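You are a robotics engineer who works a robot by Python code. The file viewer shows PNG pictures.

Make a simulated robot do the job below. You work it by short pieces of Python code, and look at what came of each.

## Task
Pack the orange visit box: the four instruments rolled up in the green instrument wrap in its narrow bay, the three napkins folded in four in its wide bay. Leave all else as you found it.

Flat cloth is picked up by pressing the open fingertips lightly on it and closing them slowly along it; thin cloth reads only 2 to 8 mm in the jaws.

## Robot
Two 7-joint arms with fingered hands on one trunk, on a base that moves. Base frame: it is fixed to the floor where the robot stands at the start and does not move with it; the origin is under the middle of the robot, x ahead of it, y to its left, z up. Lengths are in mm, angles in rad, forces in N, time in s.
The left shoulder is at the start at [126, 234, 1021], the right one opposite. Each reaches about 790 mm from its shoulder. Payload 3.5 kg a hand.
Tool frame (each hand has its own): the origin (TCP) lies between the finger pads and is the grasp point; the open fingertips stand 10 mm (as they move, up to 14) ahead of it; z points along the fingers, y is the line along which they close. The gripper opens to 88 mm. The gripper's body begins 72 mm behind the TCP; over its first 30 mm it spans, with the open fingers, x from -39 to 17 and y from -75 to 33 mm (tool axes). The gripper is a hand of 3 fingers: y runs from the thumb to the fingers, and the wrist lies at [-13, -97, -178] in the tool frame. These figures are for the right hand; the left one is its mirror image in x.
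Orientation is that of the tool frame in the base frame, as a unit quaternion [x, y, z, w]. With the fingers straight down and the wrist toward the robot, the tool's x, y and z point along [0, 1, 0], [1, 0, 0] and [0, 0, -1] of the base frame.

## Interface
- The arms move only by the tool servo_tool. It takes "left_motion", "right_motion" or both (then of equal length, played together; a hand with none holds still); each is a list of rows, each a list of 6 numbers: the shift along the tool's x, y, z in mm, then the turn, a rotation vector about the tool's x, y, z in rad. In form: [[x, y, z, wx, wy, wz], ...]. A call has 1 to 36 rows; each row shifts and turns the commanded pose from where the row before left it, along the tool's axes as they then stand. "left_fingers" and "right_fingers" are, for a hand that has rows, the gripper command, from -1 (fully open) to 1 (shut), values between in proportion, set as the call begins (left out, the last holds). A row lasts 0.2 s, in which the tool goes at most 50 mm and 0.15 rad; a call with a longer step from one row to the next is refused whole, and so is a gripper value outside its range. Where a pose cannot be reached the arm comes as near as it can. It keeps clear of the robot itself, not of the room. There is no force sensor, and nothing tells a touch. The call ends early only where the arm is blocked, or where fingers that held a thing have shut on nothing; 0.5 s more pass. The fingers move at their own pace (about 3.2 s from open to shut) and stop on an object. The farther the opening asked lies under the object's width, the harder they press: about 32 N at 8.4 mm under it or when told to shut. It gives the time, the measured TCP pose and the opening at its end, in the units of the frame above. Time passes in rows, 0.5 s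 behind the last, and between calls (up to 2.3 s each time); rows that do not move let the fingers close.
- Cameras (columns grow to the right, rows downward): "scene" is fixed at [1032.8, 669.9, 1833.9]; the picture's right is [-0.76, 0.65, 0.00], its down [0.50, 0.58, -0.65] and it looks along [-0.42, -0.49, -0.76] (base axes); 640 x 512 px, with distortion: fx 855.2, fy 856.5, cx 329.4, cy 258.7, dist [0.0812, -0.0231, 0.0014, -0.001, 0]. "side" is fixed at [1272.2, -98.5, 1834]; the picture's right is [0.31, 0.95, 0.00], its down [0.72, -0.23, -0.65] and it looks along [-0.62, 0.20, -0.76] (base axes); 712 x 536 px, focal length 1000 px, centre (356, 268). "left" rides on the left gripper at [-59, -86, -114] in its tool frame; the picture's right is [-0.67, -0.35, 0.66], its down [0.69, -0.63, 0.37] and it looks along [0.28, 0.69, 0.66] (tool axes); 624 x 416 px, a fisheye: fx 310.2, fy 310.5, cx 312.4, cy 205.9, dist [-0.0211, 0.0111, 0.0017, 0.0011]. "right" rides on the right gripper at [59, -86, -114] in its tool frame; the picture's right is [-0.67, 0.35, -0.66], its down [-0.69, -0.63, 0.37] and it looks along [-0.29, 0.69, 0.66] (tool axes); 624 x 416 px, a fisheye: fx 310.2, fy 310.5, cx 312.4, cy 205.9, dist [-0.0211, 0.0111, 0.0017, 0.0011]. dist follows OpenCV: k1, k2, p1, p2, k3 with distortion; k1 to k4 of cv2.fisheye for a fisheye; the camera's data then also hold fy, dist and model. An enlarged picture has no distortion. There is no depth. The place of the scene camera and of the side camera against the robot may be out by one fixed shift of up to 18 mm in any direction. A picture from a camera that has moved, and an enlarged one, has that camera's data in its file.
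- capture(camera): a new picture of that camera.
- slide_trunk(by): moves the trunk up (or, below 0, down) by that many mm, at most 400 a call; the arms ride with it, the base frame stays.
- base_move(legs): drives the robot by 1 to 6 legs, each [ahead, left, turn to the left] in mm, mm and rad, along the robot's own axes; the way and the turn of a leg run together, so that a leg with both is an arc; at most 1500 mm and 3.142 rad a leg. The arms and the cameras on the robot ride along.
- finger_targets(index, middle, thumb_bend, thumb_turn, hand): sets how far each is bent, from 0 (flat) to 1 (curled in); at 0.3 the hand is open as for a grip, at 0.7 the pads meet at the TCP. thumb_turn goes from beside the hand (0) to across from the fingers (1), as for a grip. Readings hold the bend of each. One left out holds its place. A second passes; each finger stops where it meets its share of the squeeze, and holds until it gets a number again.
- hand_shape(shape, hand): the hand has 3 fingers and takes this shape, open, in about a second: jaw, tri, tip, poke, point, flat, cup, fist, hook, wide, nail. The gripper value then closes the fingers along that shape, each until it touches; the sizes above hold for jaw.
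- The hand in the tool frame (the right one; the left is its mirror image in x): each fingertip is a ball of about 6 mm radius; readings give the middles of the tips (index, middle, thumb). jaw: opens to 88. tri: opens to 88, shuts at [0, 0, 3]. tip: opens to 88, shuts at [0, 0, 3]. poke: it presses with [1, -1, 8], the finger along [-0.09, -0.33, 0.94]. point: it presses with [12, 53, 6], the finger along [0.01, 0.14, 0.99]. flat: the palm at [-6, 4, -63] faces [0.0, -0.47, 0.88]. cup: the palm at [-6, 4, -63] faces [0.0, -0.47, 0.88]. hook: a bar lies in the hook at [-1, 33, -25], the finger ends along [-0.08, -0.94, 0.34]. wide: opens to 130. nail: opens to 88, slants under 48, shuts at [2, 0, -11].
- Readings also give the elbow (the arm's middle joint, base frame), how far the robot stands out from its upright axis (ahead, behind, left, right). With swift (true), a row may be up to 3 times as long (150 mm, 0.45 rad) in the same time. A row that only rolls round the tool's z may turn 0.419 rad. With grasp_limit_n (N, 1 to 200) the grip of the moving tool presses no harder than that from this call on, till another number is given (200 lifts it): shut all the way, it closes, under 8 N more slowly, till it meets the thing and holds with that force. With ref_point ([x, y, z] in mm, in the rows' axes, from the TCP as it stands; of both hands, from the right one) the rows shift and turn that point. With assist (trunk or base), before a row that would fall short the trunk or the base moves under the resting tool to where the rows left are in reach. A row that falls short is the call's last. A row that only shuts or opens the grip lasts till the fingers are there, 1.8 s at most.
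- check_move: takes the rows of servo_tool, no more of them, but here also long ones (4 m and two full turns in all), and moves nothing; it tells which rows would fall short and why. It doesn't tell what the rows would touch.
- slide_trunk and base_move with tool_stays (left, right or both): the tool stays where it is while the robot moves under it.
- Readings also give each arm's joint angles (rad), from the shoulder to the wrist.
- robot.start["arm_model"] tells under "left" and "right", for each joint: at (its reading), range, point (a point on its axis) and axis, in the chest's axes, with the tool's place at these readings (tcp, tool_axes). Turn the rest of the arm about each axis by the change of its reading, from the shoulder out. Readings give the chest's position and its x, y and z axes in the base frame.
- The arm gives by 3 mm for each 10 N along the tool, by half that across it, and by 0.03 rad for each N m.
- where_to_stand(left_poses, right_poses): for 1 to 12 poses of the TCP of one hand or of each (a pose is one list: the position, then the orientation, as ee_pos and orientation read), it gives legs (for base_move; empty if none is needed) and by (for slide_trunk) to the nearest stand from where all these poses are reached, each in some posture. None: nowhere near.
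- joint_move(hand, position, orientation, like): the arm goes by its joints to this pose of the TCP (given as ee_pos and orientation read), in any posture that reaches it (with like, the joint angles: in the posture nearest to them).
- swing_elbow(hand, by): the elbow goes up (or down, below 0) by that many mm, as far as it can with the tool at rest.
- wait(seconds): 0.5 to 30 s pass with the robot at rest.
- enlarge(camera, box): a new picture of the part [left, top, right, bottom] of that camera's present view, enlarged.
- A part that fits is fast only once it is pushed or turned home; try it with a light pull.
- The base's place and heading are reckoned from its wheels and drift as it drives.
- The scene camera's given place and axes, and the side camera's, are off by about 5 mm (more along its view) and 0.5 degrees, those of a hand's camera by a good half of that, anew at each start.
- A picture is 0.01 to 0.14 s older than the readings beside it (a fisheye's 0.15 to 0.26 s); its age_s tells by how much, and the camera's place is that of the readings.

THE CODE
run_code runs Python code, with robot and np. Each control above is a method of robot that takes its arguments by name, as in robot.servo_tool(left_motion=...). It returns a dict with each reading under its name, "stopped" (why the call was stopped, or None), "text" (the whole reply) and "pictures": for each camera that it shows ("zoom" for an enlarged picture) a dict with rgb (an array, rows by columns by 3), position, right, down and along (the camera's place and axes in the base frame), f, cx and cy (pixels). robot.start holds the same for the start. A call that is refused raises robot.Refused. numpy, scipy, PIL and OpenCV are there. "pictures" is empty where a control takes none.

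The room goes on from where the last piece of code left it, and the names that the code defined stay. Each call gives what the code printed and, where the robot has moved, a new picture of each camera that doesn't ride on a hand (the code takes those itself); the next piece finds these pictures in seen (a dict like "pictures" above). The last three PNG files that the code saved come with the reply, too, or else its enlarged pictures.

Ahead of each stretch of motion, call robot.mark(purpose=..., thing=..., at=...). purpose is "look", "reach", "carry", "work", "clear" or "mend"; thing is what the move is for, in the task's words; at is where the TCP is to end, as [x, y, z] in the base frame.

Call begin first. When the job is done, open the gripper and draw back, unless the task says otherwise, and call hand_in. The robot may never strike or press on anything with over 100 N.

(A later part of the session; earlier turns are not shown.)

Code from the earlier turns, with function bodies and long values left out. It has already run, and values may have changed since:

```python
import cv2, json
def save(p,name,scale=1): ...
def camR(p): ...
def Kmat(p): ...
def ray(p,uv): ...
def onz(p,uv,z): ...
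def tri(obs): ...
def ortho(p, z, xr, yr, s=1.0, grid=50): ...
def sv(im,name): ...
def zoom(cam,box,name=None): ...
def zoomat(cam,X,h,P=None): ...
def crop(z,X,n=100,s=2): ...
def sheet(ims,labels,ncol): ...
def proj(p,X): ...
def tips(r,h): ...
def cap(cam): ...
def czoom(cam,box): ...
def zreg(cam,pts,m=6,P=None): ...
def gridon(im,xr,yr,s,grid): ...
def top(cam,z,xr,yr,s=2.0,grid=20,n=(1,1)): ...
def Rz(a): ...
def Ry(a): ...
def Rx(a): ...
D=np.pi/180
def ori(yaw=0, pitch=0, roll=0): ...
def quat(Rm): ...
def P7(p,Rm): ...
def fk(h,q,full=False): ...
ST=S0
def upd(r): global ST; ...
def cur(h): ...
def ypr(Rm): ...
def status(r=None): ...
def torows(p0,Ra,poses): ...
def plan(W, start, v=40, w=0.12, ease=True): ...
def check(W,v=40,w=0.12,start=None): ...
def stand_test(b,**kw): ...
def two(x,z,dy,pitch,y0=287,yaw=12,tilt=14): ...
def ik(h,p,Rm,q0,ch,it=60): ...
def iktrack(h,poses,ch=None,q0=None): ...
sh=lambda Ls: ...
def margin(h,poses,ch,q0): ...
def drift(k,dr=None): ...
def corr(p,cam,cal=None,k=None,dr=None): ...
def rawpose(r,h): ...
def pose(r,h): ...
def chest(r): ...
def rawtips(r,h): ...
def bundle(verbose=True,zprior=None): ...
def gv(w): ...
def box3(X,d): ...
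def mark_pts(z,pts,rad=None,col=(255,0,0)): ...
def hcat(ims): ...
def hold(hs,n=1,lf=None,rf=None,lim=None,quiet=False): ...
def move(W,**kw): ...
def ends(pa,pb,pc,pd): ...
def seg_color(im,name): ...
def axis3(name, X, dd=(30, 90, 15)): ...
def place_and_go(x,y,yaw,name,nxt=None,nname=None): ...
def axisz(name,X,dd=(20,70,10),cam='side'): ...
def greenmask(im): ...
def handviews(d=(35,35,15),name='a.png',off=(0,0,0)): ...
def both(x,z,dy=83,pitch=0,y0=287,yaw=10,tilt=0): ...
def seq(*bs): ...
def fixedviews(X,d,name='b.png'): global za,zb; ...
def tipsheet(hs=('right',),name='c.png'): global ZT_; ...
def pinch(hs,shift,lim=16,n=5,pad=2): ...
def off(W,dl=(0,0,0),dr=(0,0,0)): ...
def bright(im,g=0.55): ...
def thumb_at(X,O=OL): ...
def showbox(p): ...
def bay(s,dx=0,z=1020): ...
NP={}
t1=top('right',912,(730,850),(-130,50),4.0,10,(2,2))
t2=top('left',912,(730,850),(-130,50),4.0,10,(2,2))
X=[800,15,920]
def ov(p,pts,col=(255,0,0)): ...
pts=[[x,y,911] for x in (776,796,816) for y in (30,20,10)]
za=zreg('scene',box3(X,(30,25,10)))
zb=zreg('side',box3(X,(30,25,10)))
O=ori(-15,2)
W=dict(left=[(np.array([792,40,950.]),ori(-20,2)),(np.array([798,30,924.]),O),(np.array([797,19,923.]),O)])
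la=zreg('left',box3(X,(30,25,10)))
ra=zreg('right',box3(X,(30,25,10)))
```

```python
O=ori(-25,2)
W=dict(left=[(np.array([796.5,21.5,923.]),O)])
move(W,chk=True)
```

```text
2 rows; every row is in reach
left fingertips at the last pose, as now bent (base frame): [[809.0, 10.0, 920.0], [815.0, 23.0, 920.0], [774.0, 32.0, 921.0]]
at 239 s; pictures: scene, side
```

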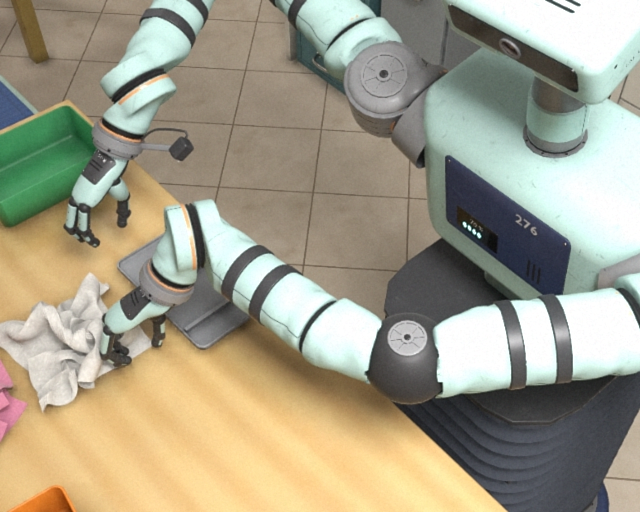

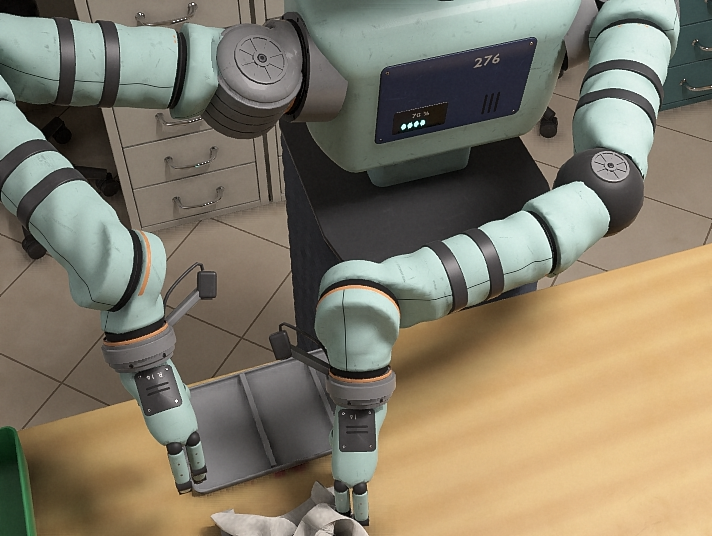

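```python
O=ori(-25,1.5)
W=dict(left=[(np.array([796.5,22,923.]),O),(np.array([796.5,21.5,919.7]),O)])
move(W,v=6)
la=zreg('left',box3(X,(30,25,10))); ra=zreg('right',box3(X,(30,25,10)))
sv(hcat([ov(la,tips(ST,'left')),ov(ra,tips(ST,'left'))]),'a.png')
fixedviews(X,(30,25,10),'b.png')
```

```text
left 4 rows -> [796.5, 21.5, 921.1] [-25.0, 0.9, 0.0] err [0.0, 0.0, 1.4] w 27.9 bend [0.58, 0.57, 0.57, 1.0] elb [642.0, 354.0, 1128.0]
["left joints allow a turn about the tool's z of: [1.047, 0.0]"]
at 240 s; pictures: scene, side, a.png, b.png
```

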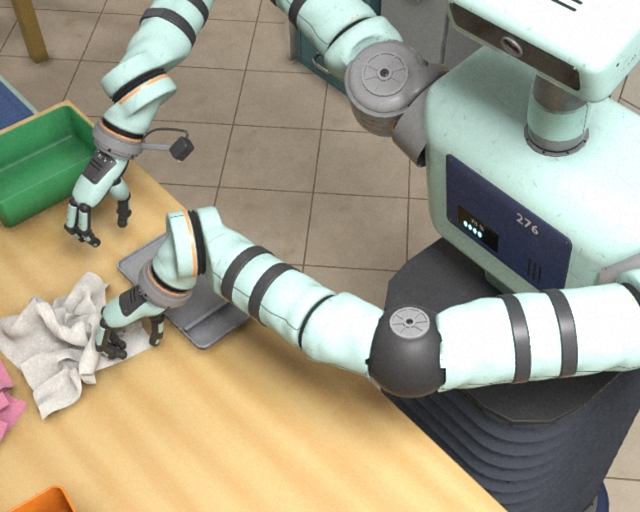

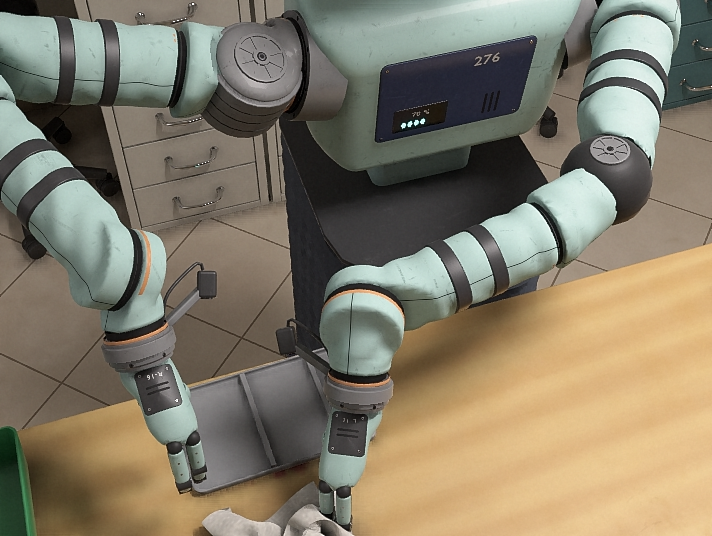

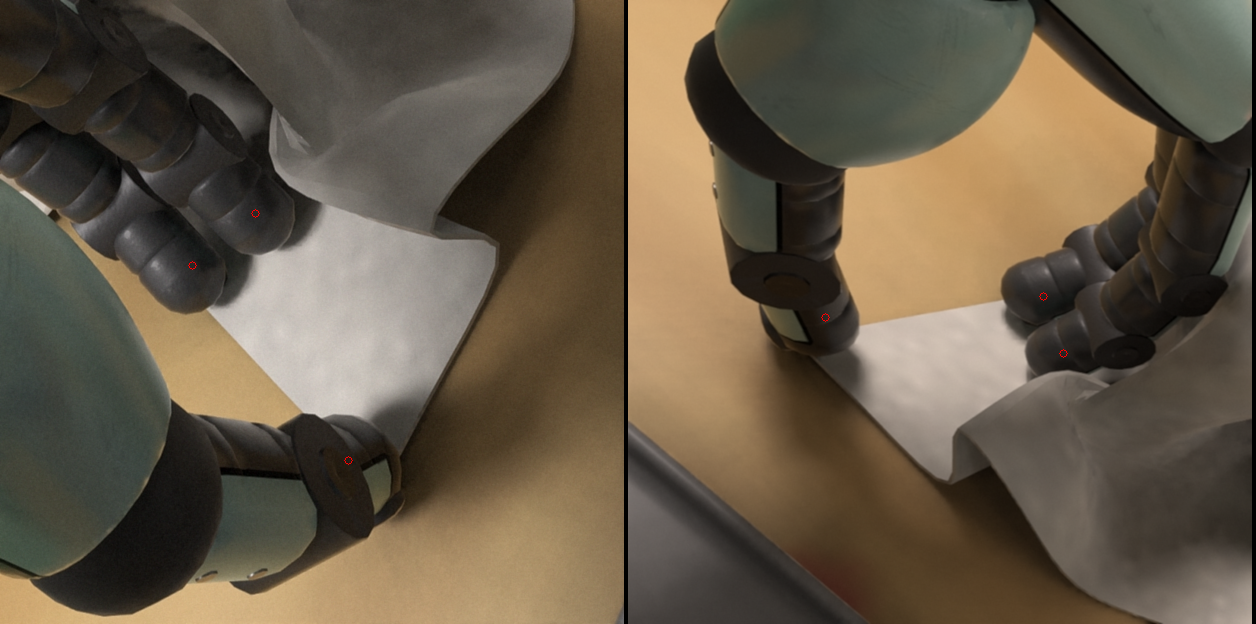

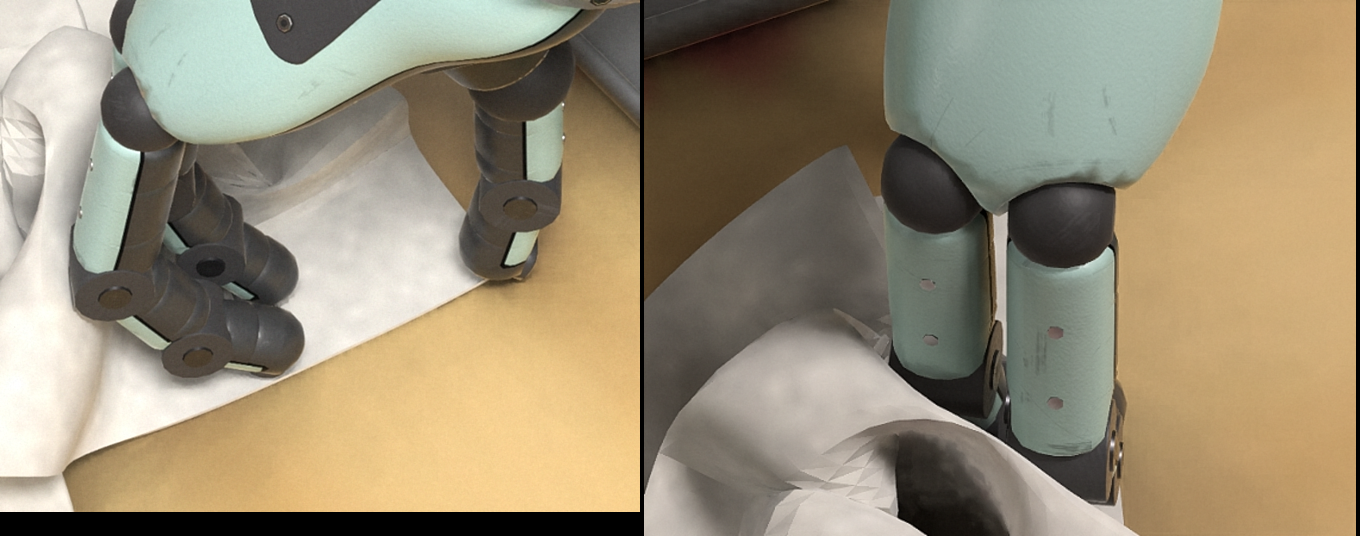

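```python
hold(['left'],1,lf=1,lim=7)
la=zreg('left',box3(X,(30,25,10))); ra=zreg('right',box3(X,(30,25,10)))
sv(hcat([ov(la,tips(ST,'left')),ov(ra,tips(ST,'left'))]),'a.png')
fixedviews(X,(30,25,10),'b.png')
```

```text
left grip [796.4, 21.6, 920.9] w 0.0 bend [0.7, 0.72, 0.7, 1.0] tips [[-6.1, 2.0, 3.3], [8.1, -1.5, 3.3], [0.5, -2.3, 3.4]] t 242.5 None
at 243 s; pictures: scene, side, a.png, b.png
```

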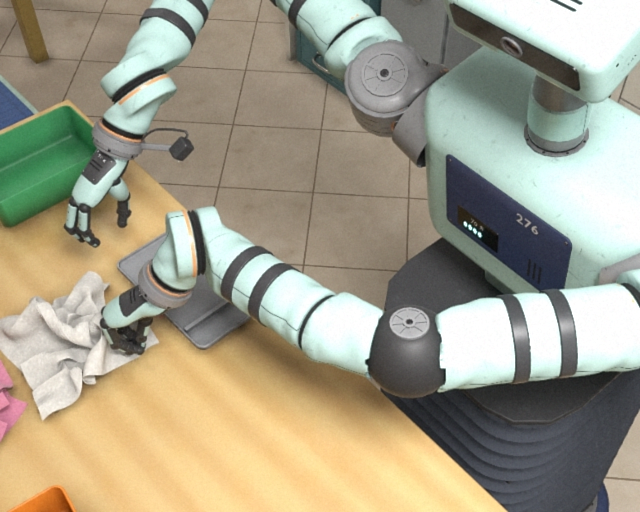

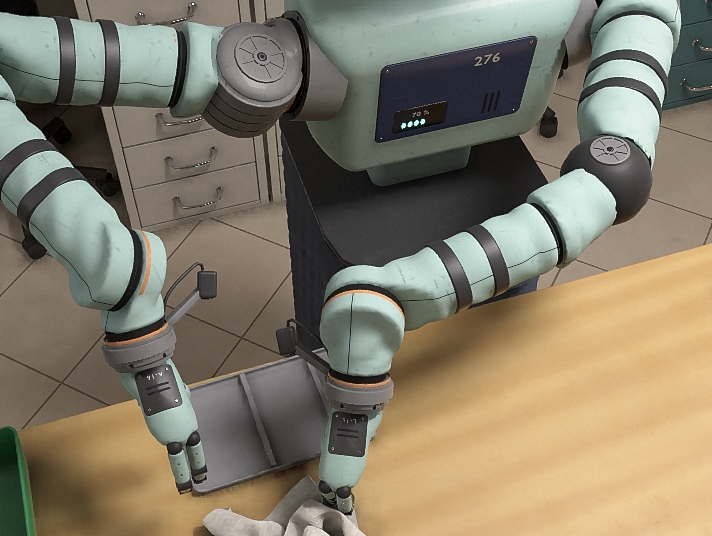

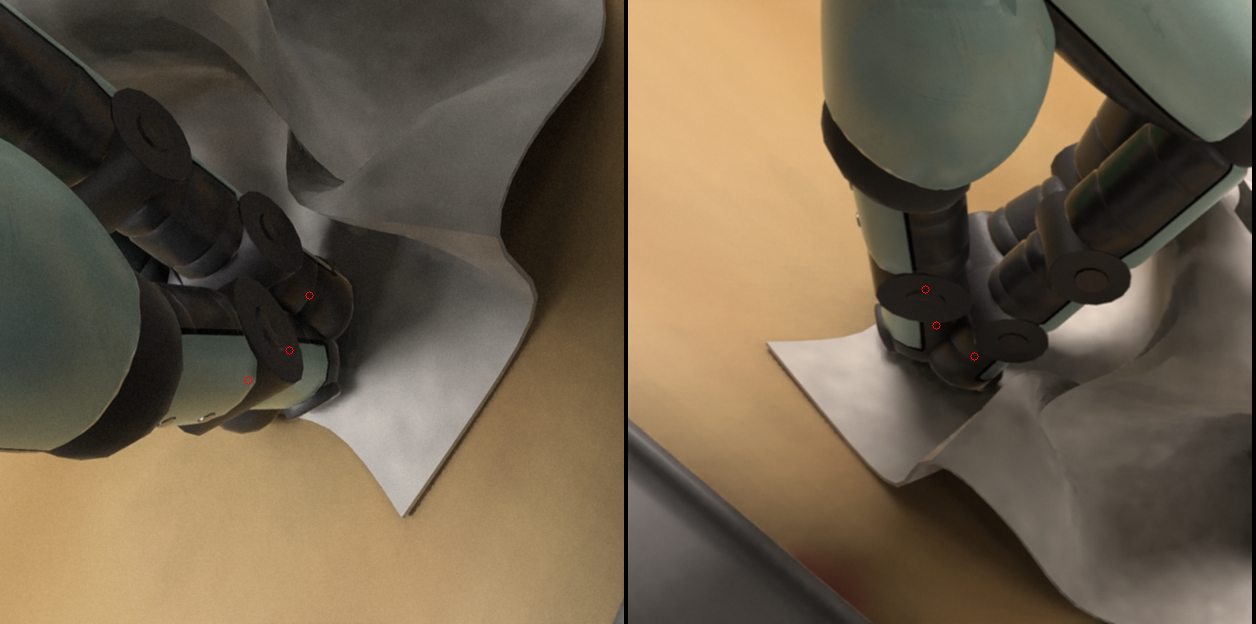

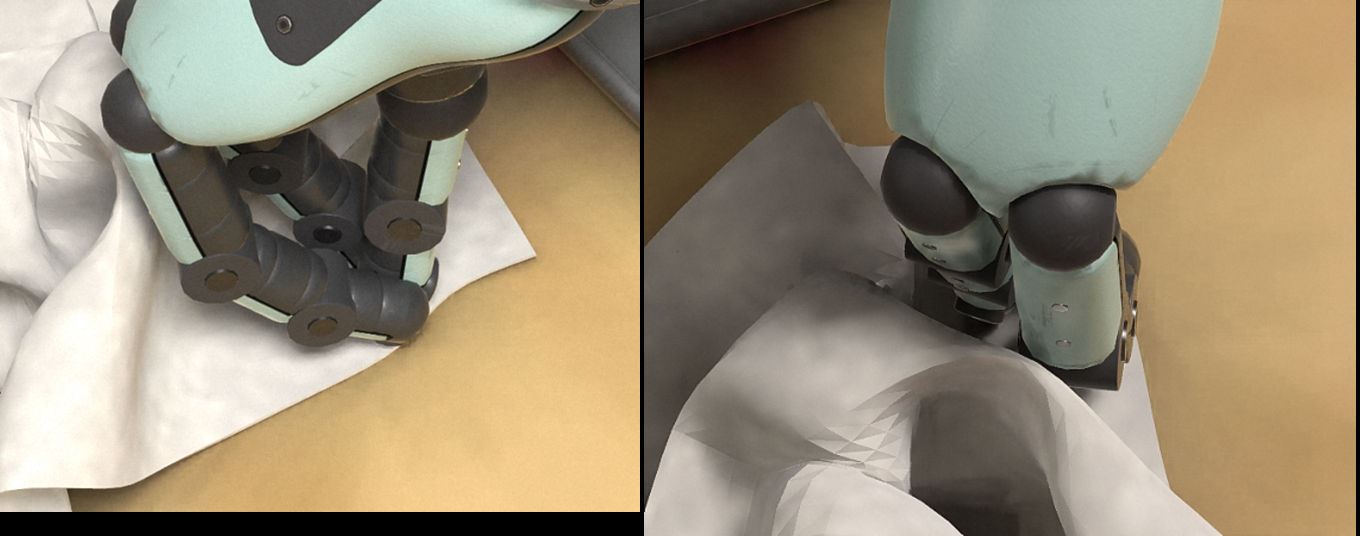

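```python
robot.mark(purpose='carry',thing='white napkin',at=[785,420,940])
W=dict(left=[(np.array([796,23,930.]),O),(np.array([795,40,945.]),O)])
move(W,v=8,usecmd=True)
X=[795,35,935]
la=zreg('left',box3(X,(35,30,15))); ra=zreg('right',box3(X,(35,30,15)))
sv(hcat([ov(la,tips(ST,'left')),ov(ra,tips(ST,'left'))]),'a.png')
fixedviews(X,(35,30,15),'b.png')
```

```text
left 6 rows -> [795.0, 40.2, 945.4] [-24.9, 1.0, -0.1] err [0.0, 0.2, 0.4] w 0.0 bend [0.7, 0.71, 0.7, 1.0] elb [654.0, 375.0, 1167.0]
["left joints allow a turn about the tool's z of: [1.222, 0.0]"]
at 246 s; pictures: scene, side, a.png, b.png
```

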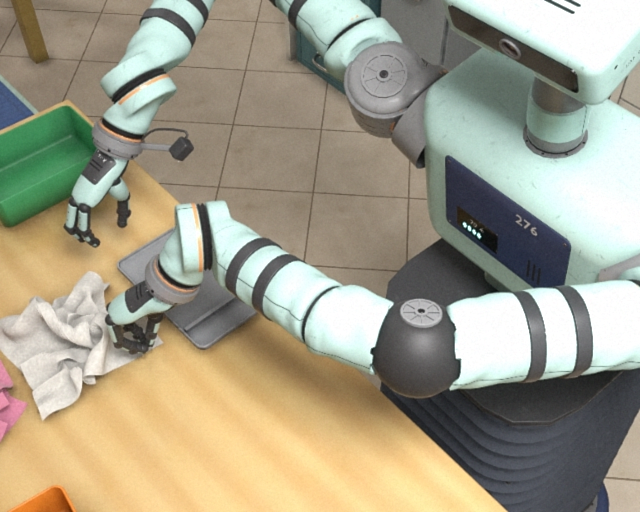

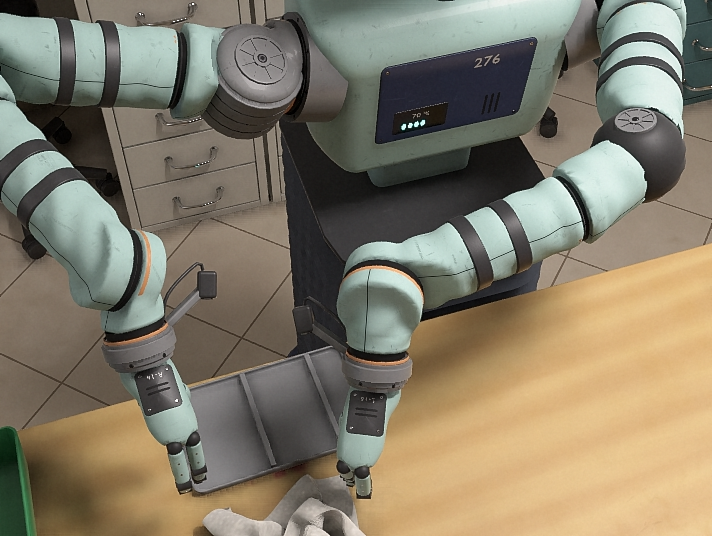

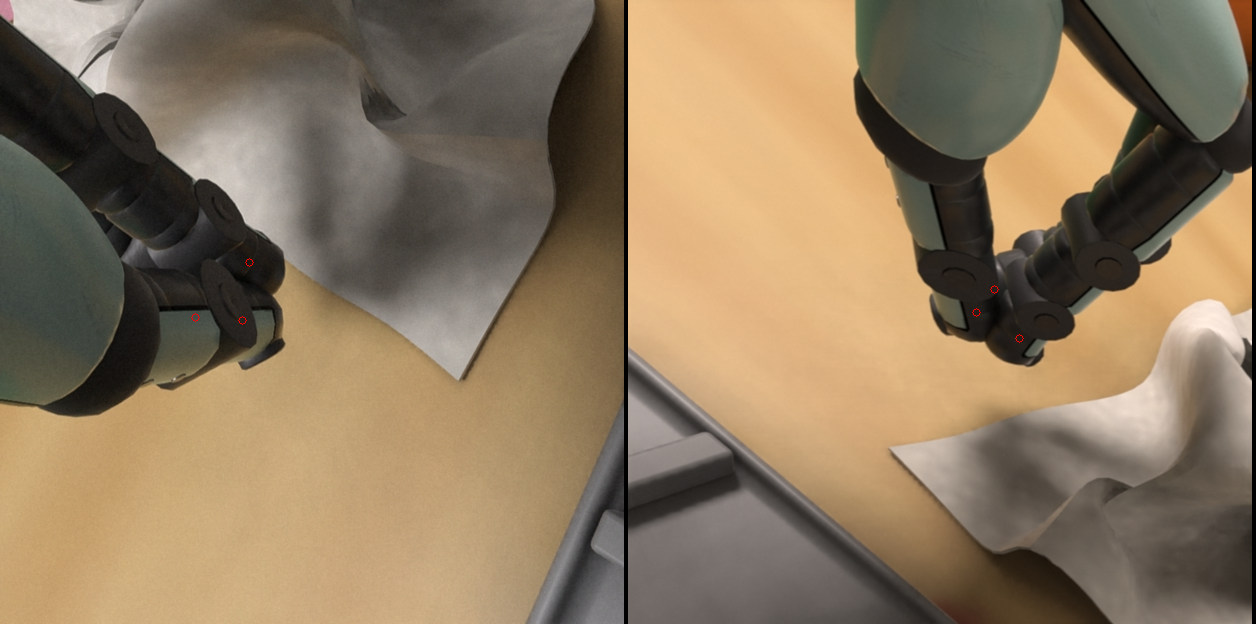

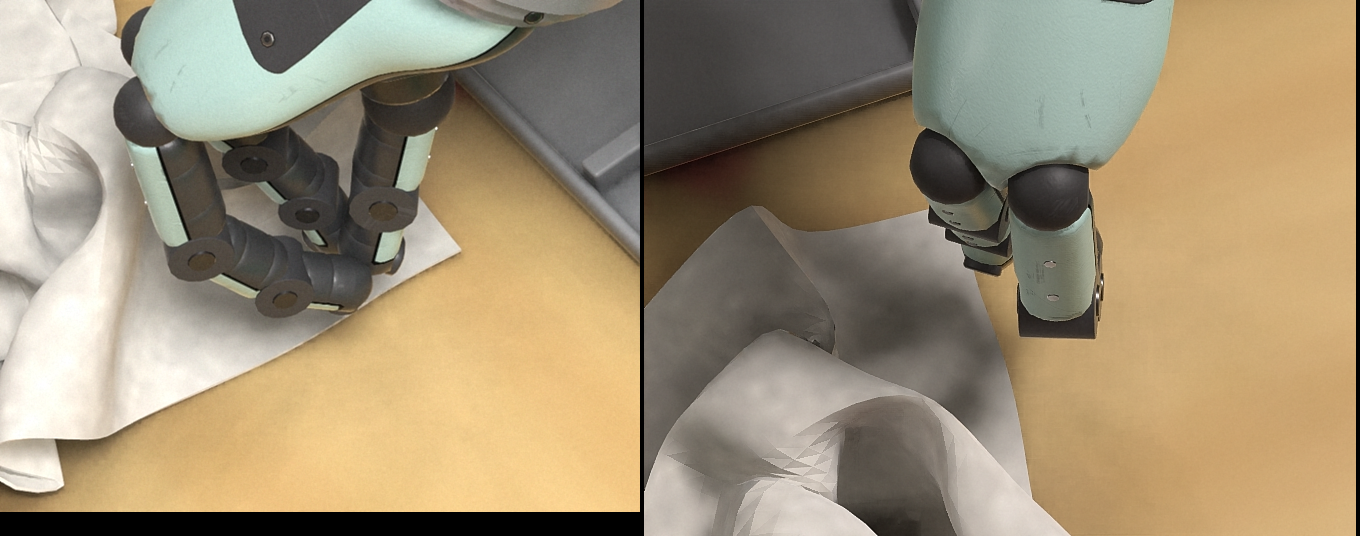

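```python
print(onz(la,(460,380),911), onz(la,(550,200),911), onz(la,(290,268),911))
print(onz(ra,(889-628,449),911))
t1=top('left',911,(740,850),(-30,60),5.0,10,(2,2))
sv(t1,'top.png')
```

```text
[[767.84  36.7  911.  ]] [[767.79   2.47 911.  ]] [[809.8   35.26 911.  ]]
[[767.15  37.04 911.  ]]
at 248 s; pictures: top.png
```

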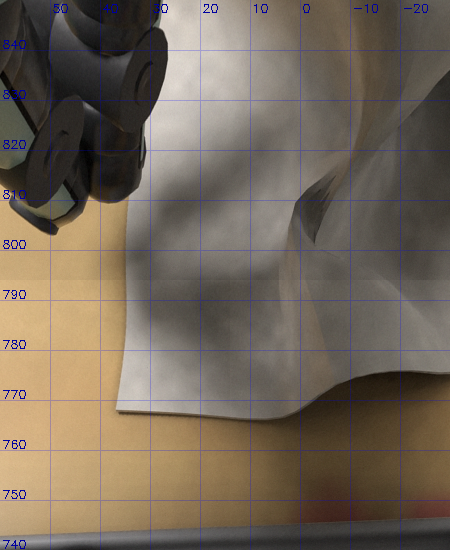

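```python
robot.mark(purpose='mend',thing='white napkin, near-left corner',at=[788.5,22,920])
O=ori(-33,-1)
W=dict(left=[(np.array([789,24,933.]),O),(np.array([788.7,22,925.]),O)])
move(W,v=6,lf=gv(28),pad=1)
move(dict(left=[(np.array([788.7,22,919.2]),O)]),v=4,usecmd=True)
X=[788,22,918]
la0=zreg('left',box3(X,(28,25,8))); ra0=zreg('right',box3(X,(28,25,8)))
hold(['left'],1,lf=gv(13),lim=8)
la=zreg('left',box3(X,(28,25,8))); ra=zreg('right',box3(X,(28,25,8)))
sv(hcat([la0['rgb'],ra0['rgb']]),'a0.png')
sv(hcat([la['rgb'],ra['rgb']]),'a.png')
```

```text
left 7 rows -> [788.9, 21.7, 925.2] [-33.0, -0.7, -0.1] err [0.2, -0.3, 0.2] w 27.5 bend [0.57, 0.57, 0.56, 1.0] elb [650.0, 366.0, 1161.0]
["left joints allow a turn about the tool's z of: [1.047, 0.0]"]
left 2 rows -> [788.0, 21.8, 920.7] [-33.0, -0.7, -0.1] err [-0.7, -0.2, 1.5] w 27.5 bend [0.57, 0.57, 0.56, 1.0] elb [650.0, 366.0, 1158.0]
["left joints allow a turn about the tool's z of: [1.047, 0.0]"]
left grip [787.9, 21.7, 919.4] w 10.9 bend [0.71, 0.68, 0.65, 1.0] tips [[-5.6, 5.9, 1.8], [9.1, 8.3, 2.2], [-1.3, -7.1, 0.8]] t 252.3 None
at 253 s; pictures: scene, side, a0.png, a.png
```

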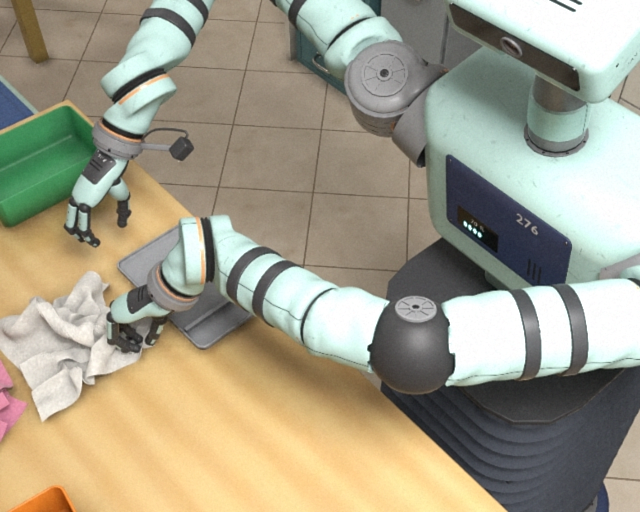

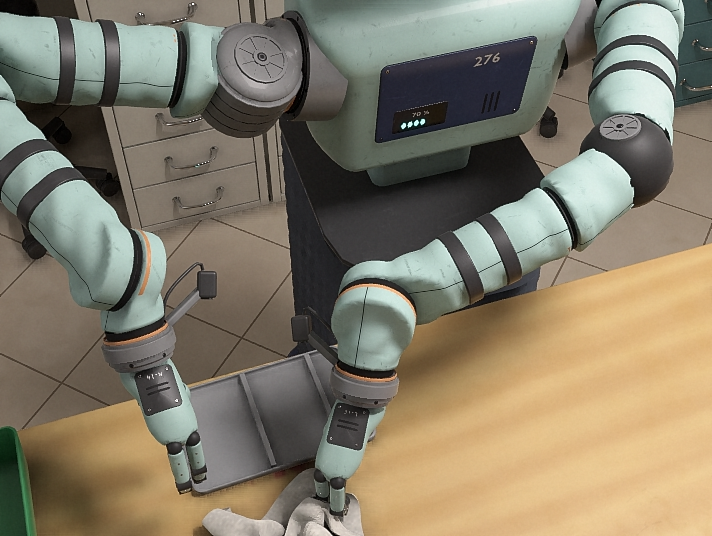

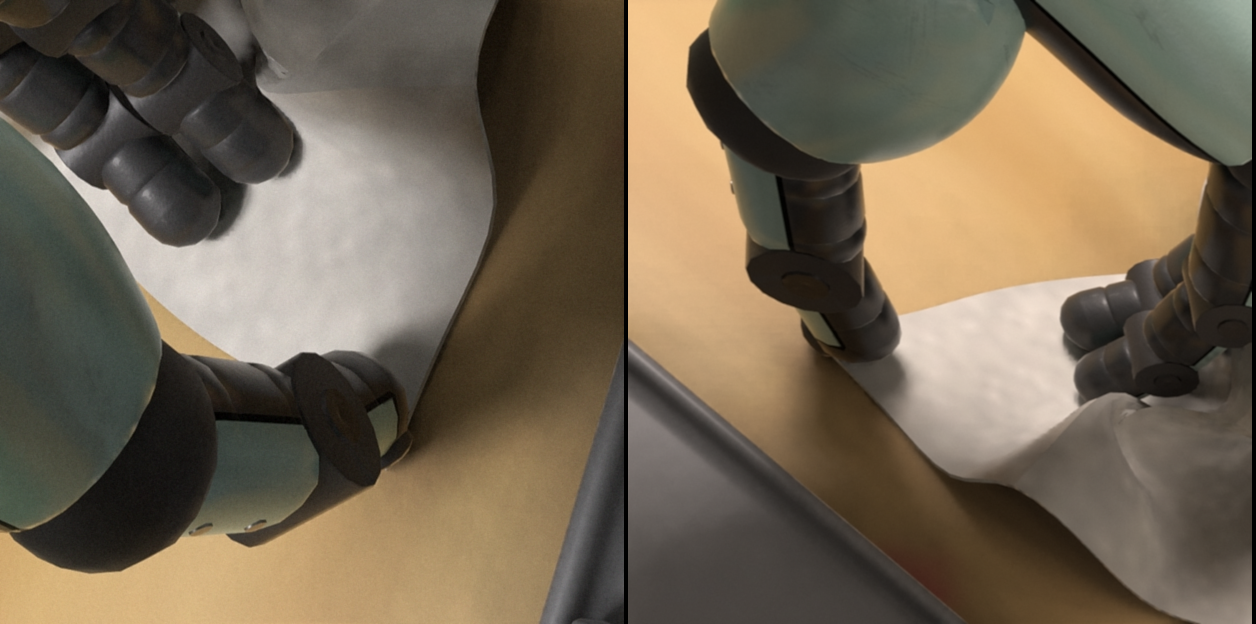

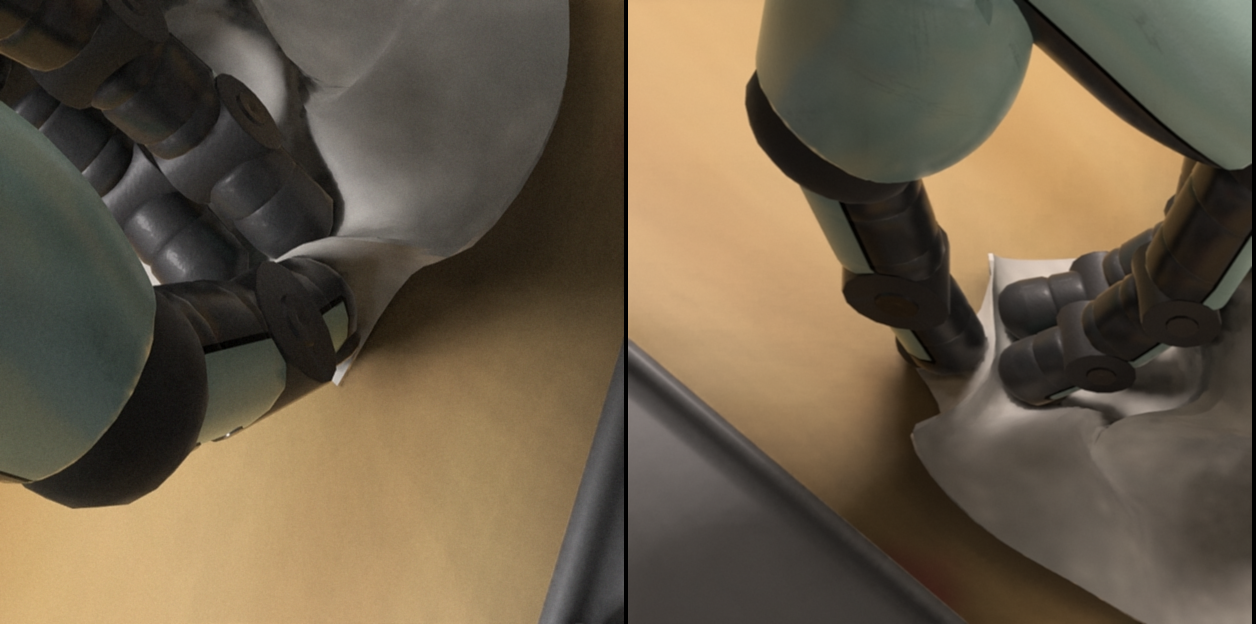

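```python
hold(['left'],1,lf=1,lim=8)
robot.mark(purpose='carry',thing='white napkin',at=[785,420,940])
W=dict(left=[(np.array([788,23,930.]),O),(np.array([788,50,945.]),O)])
move(W,v=9,usecmd=True)
X=[788,45,935]
la=zreg('left',box3(X,(35,30,15))); ra=zreg('right',box3(X,(35,30,15)))
sv(hcat([la['rgb'],ra['rgb']]),'a.png')
fixedviews(X,(35,30,15),'b.png')
p,R=cur('left'); print([np.round(R.T@(t-p),1) for t in tips(ST,'left')])
```

```text
left grip [787.8, 21.9, 919.8] w 6.5 bend [0.71, 0.7, 0.67, 1.0] tips [[-5.2, 5.2, 2.1], [9.0, 6.5, 2.4], [-1.3, -7.1, 0.8]] t 253.4 None
left 6 rows -> [787.6, 50.4, 944.8] [-33.0, -0.9, -0.1] err [-0.4, 0.4, -0.2] w 5.8 bend [0.71, 0.7, 0.67, 1.0] elb [664.0, 398.0, 1179.0]
["left joints allow a turn about the tool's z of: [1.396, -0.349]"]
[array([-5.2,  6.1,  2.1]), array([9.4, 6. , 0.9]), array([-0.1, -7. ,  1.4])]
at 255 s; pictures: scene, side, a.png, b.png
```

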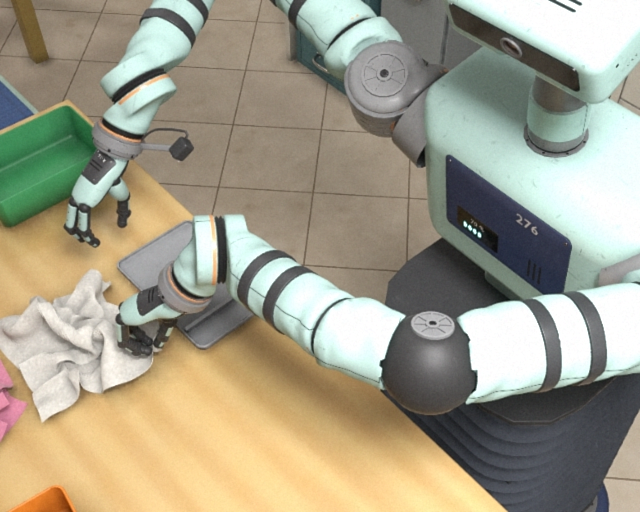

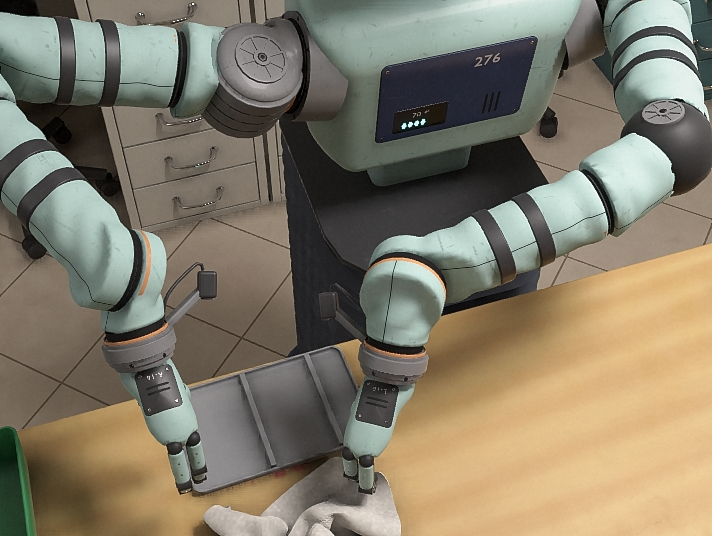

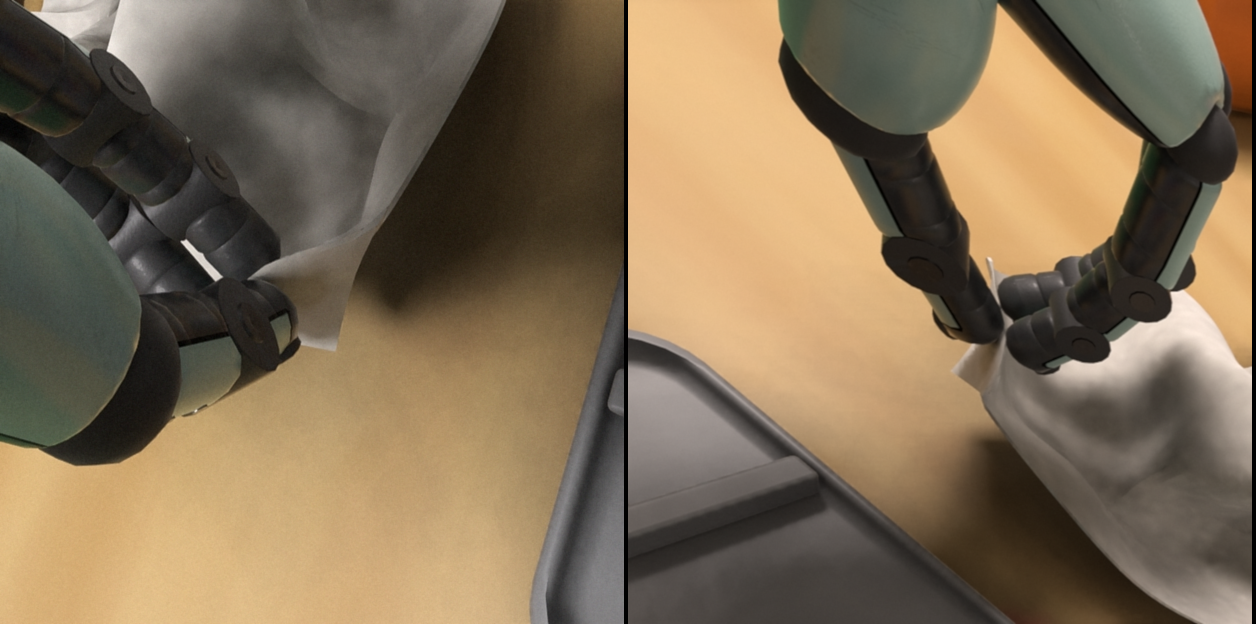

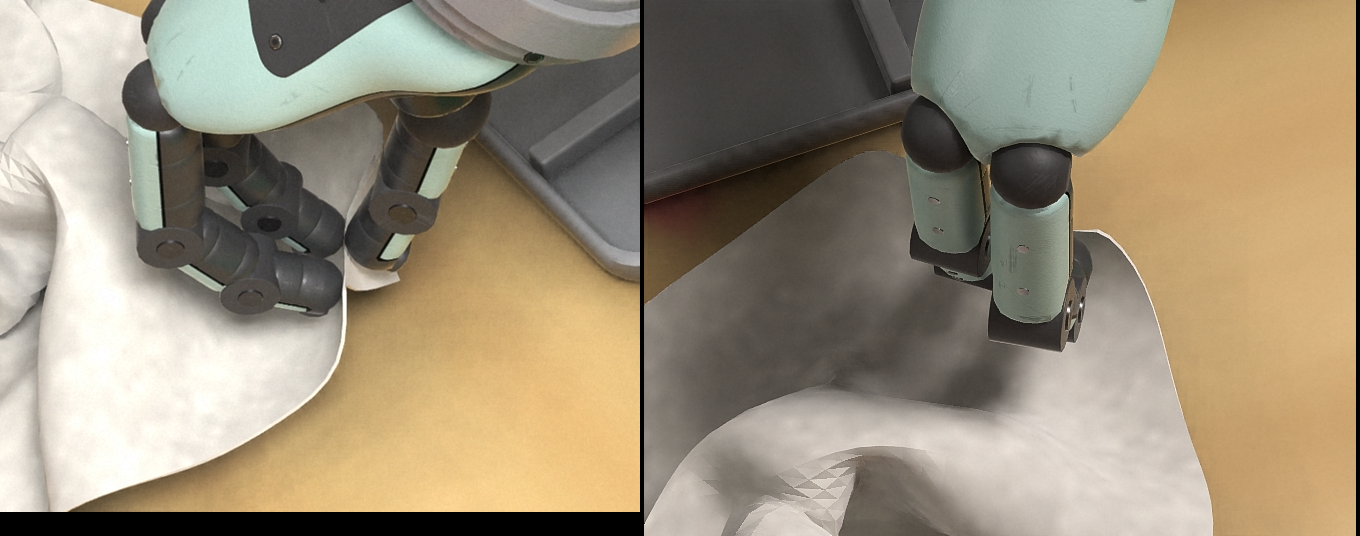

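```python
W=dict(left=[(np.array([786,200,945.]),ori(-33,-1)),(np.array([775,410,940.]),ori(-33,-1))],
       right=[(np.array([742,-60,990.]),ori(6,0)),(np.array([735,105,985.]),ori(20,0))])
move(W,chk=True)
```

```text
10 rows; every row is in reach
left fingertips at the last pose, as now bent (base frame): [[774.0, 404.0, 939.0], [782.0, 416.0, 939.0], [766.0, 415.0, 940.0]]
right fingertips at the last pose, as now bent (base frame): [[751.0, 119.0, 981.0], [756.0, 106.0, 982.0], [710.0, 99.0, 982.0]]
at 255 s; pictures: scene, side
```

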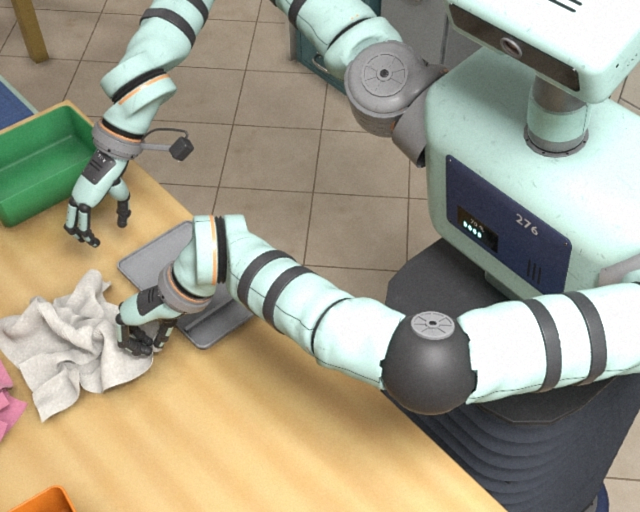

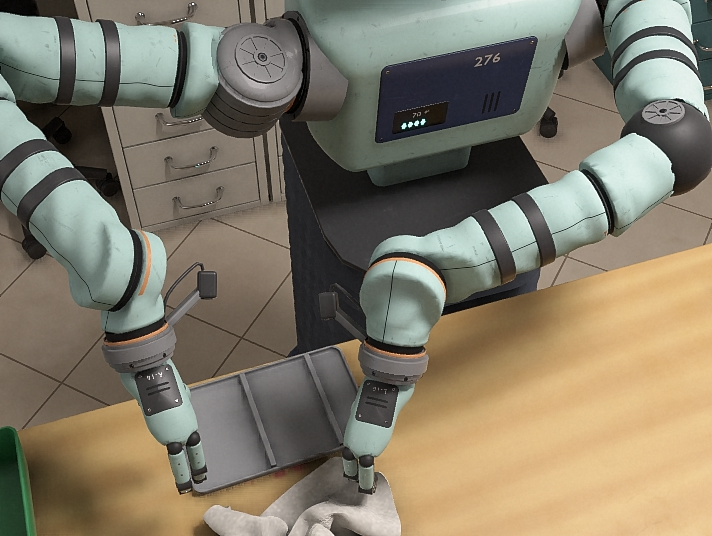

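```python
move(W,v=28)
NP['r3']=cap('right')
sv(hcat([cap('left')['rgb'],NP['r3']['rgb']]),'hands.png')
sv(top('side',912,(700,940),(20,460),2.4,20,(1,2)),'top.png')
sv(top('right',912,(700,960),(0,440),2.4,20,(1,2)),'top2.png')
```

```text
left 14 rows -> [774.9, 411.2, 941.3] [-33.0, -0.9, -0.1] err [-0.1, 1.2, 1.3] w 5.8 bend [0.71, 0.7, 0.67, 1.0] elb [591.0, 732.0, 1206.0]
right 14 rows -> [735.8, 105.7, 984.4] [20.0, 0.3, 0.1] err [0.8, 0.7, -0.6] w 29.2 bend [0.55, 0.56, 0.56, 1.0] elb [543.0, -206.0, 1191.0]
["left joints allow a turn about the tool's z of: [0.349, -2.094]", "right joints allow a turn about the tool's z of: [6.109, -0.349]"]
at 259 s; pictures: scene, side, hands.png, top.png, top2.png
```

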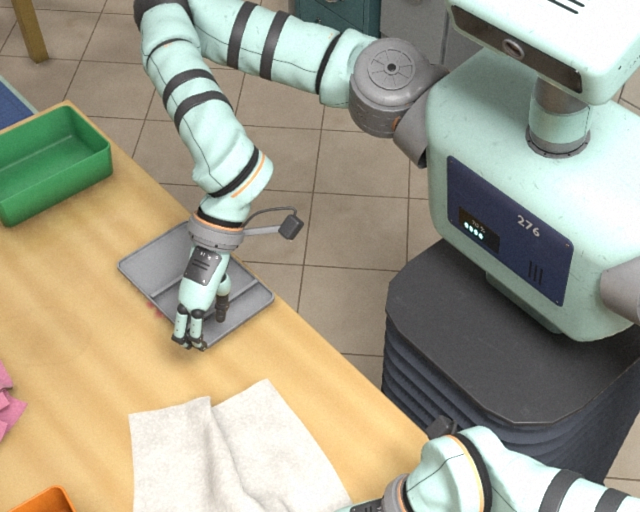

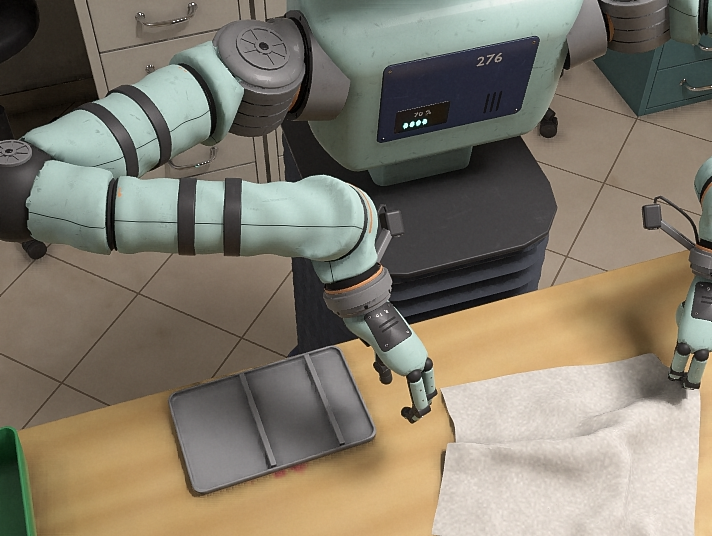

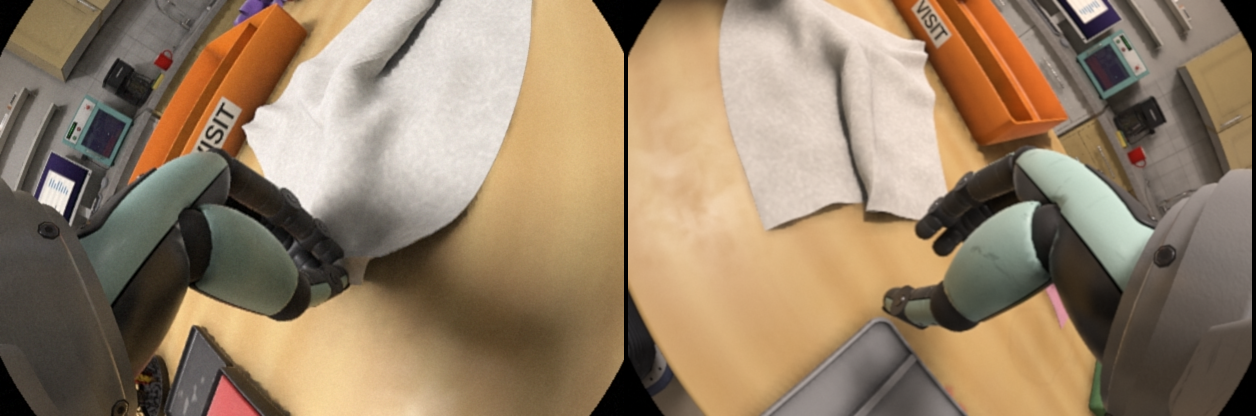

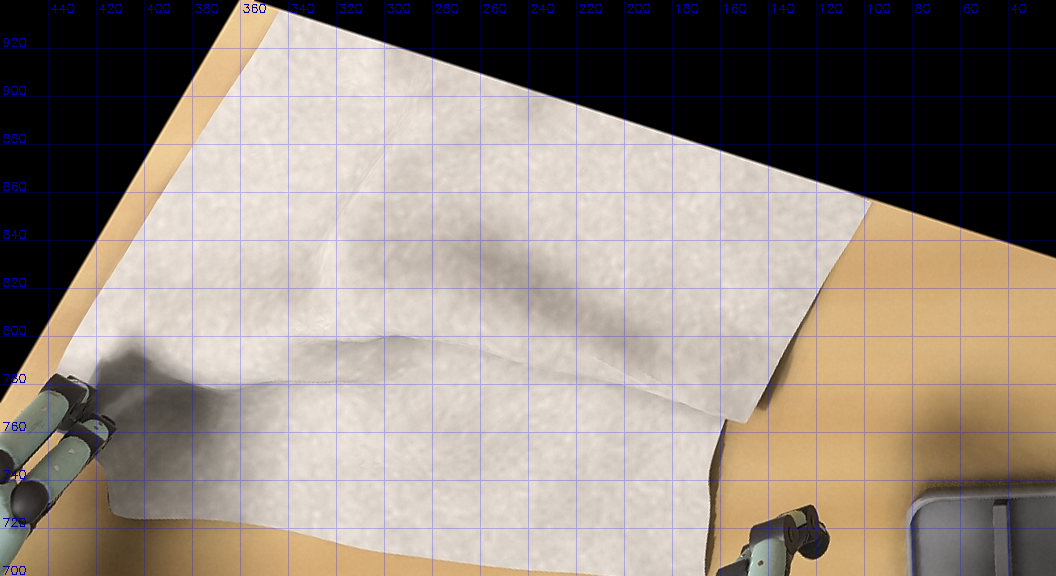

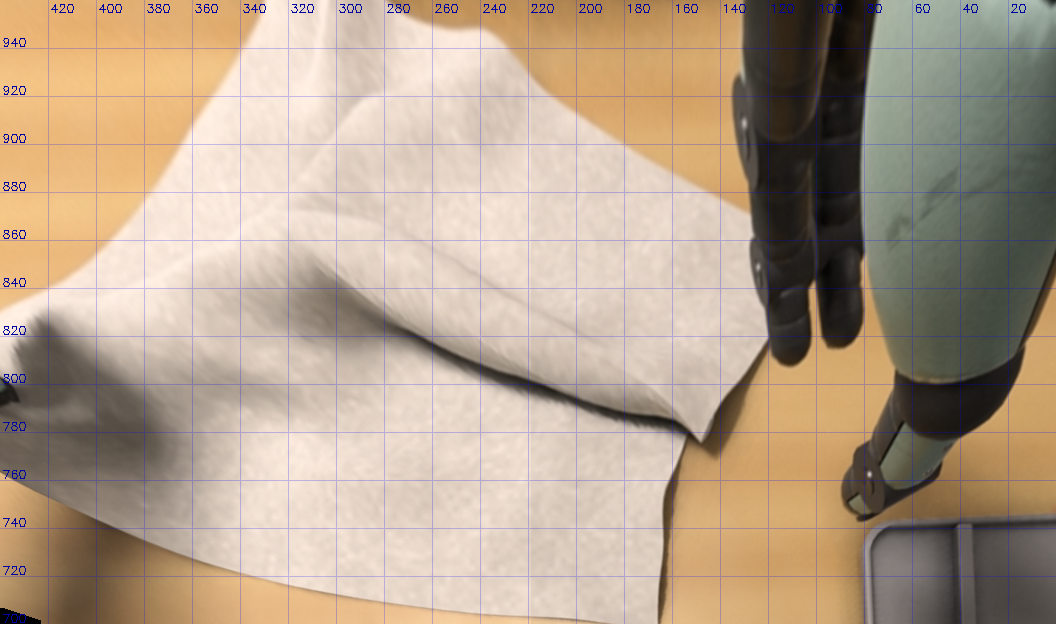

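```python
sv(hcat([top('right',911,(660,760),(130,230),5,10,(2,2)),top('side',911,(660,760),(130,230),5,10,(2,2))]),'top.png')
for yaw in (25,35):
    O=ori(yaw,-1); u=np.array([np.cos(yaw*D),np.sin(yaw*D),0]) if np.isscalar(D) else None
    P=np.array([697,167,919.2])+24*u
    print(yaw,P); move(dict(right=[(P+[0,0,20],O),(P,O)]),chk=True)
```

```text
25 [718.75 177.14 919.2 ]
4 rows; every row is in reach
right fingertips at the last pose, as now bent (base frame): [[733.0, 192.0, 916.0], [739.0, 179.0, 917.0], [695.0, 169.0, 916.0]]
35 [716.66 180.77 919.2 ]
4 rows; every row is in reach
right fingertips at the last pose, as now bent (base frame): [[728.0, 199.0, 916.0], [736.0, 187.0, 917.0], [694.0, 169.0, 916.0]]
at 259 s; pictures: scene, side, top.png
```

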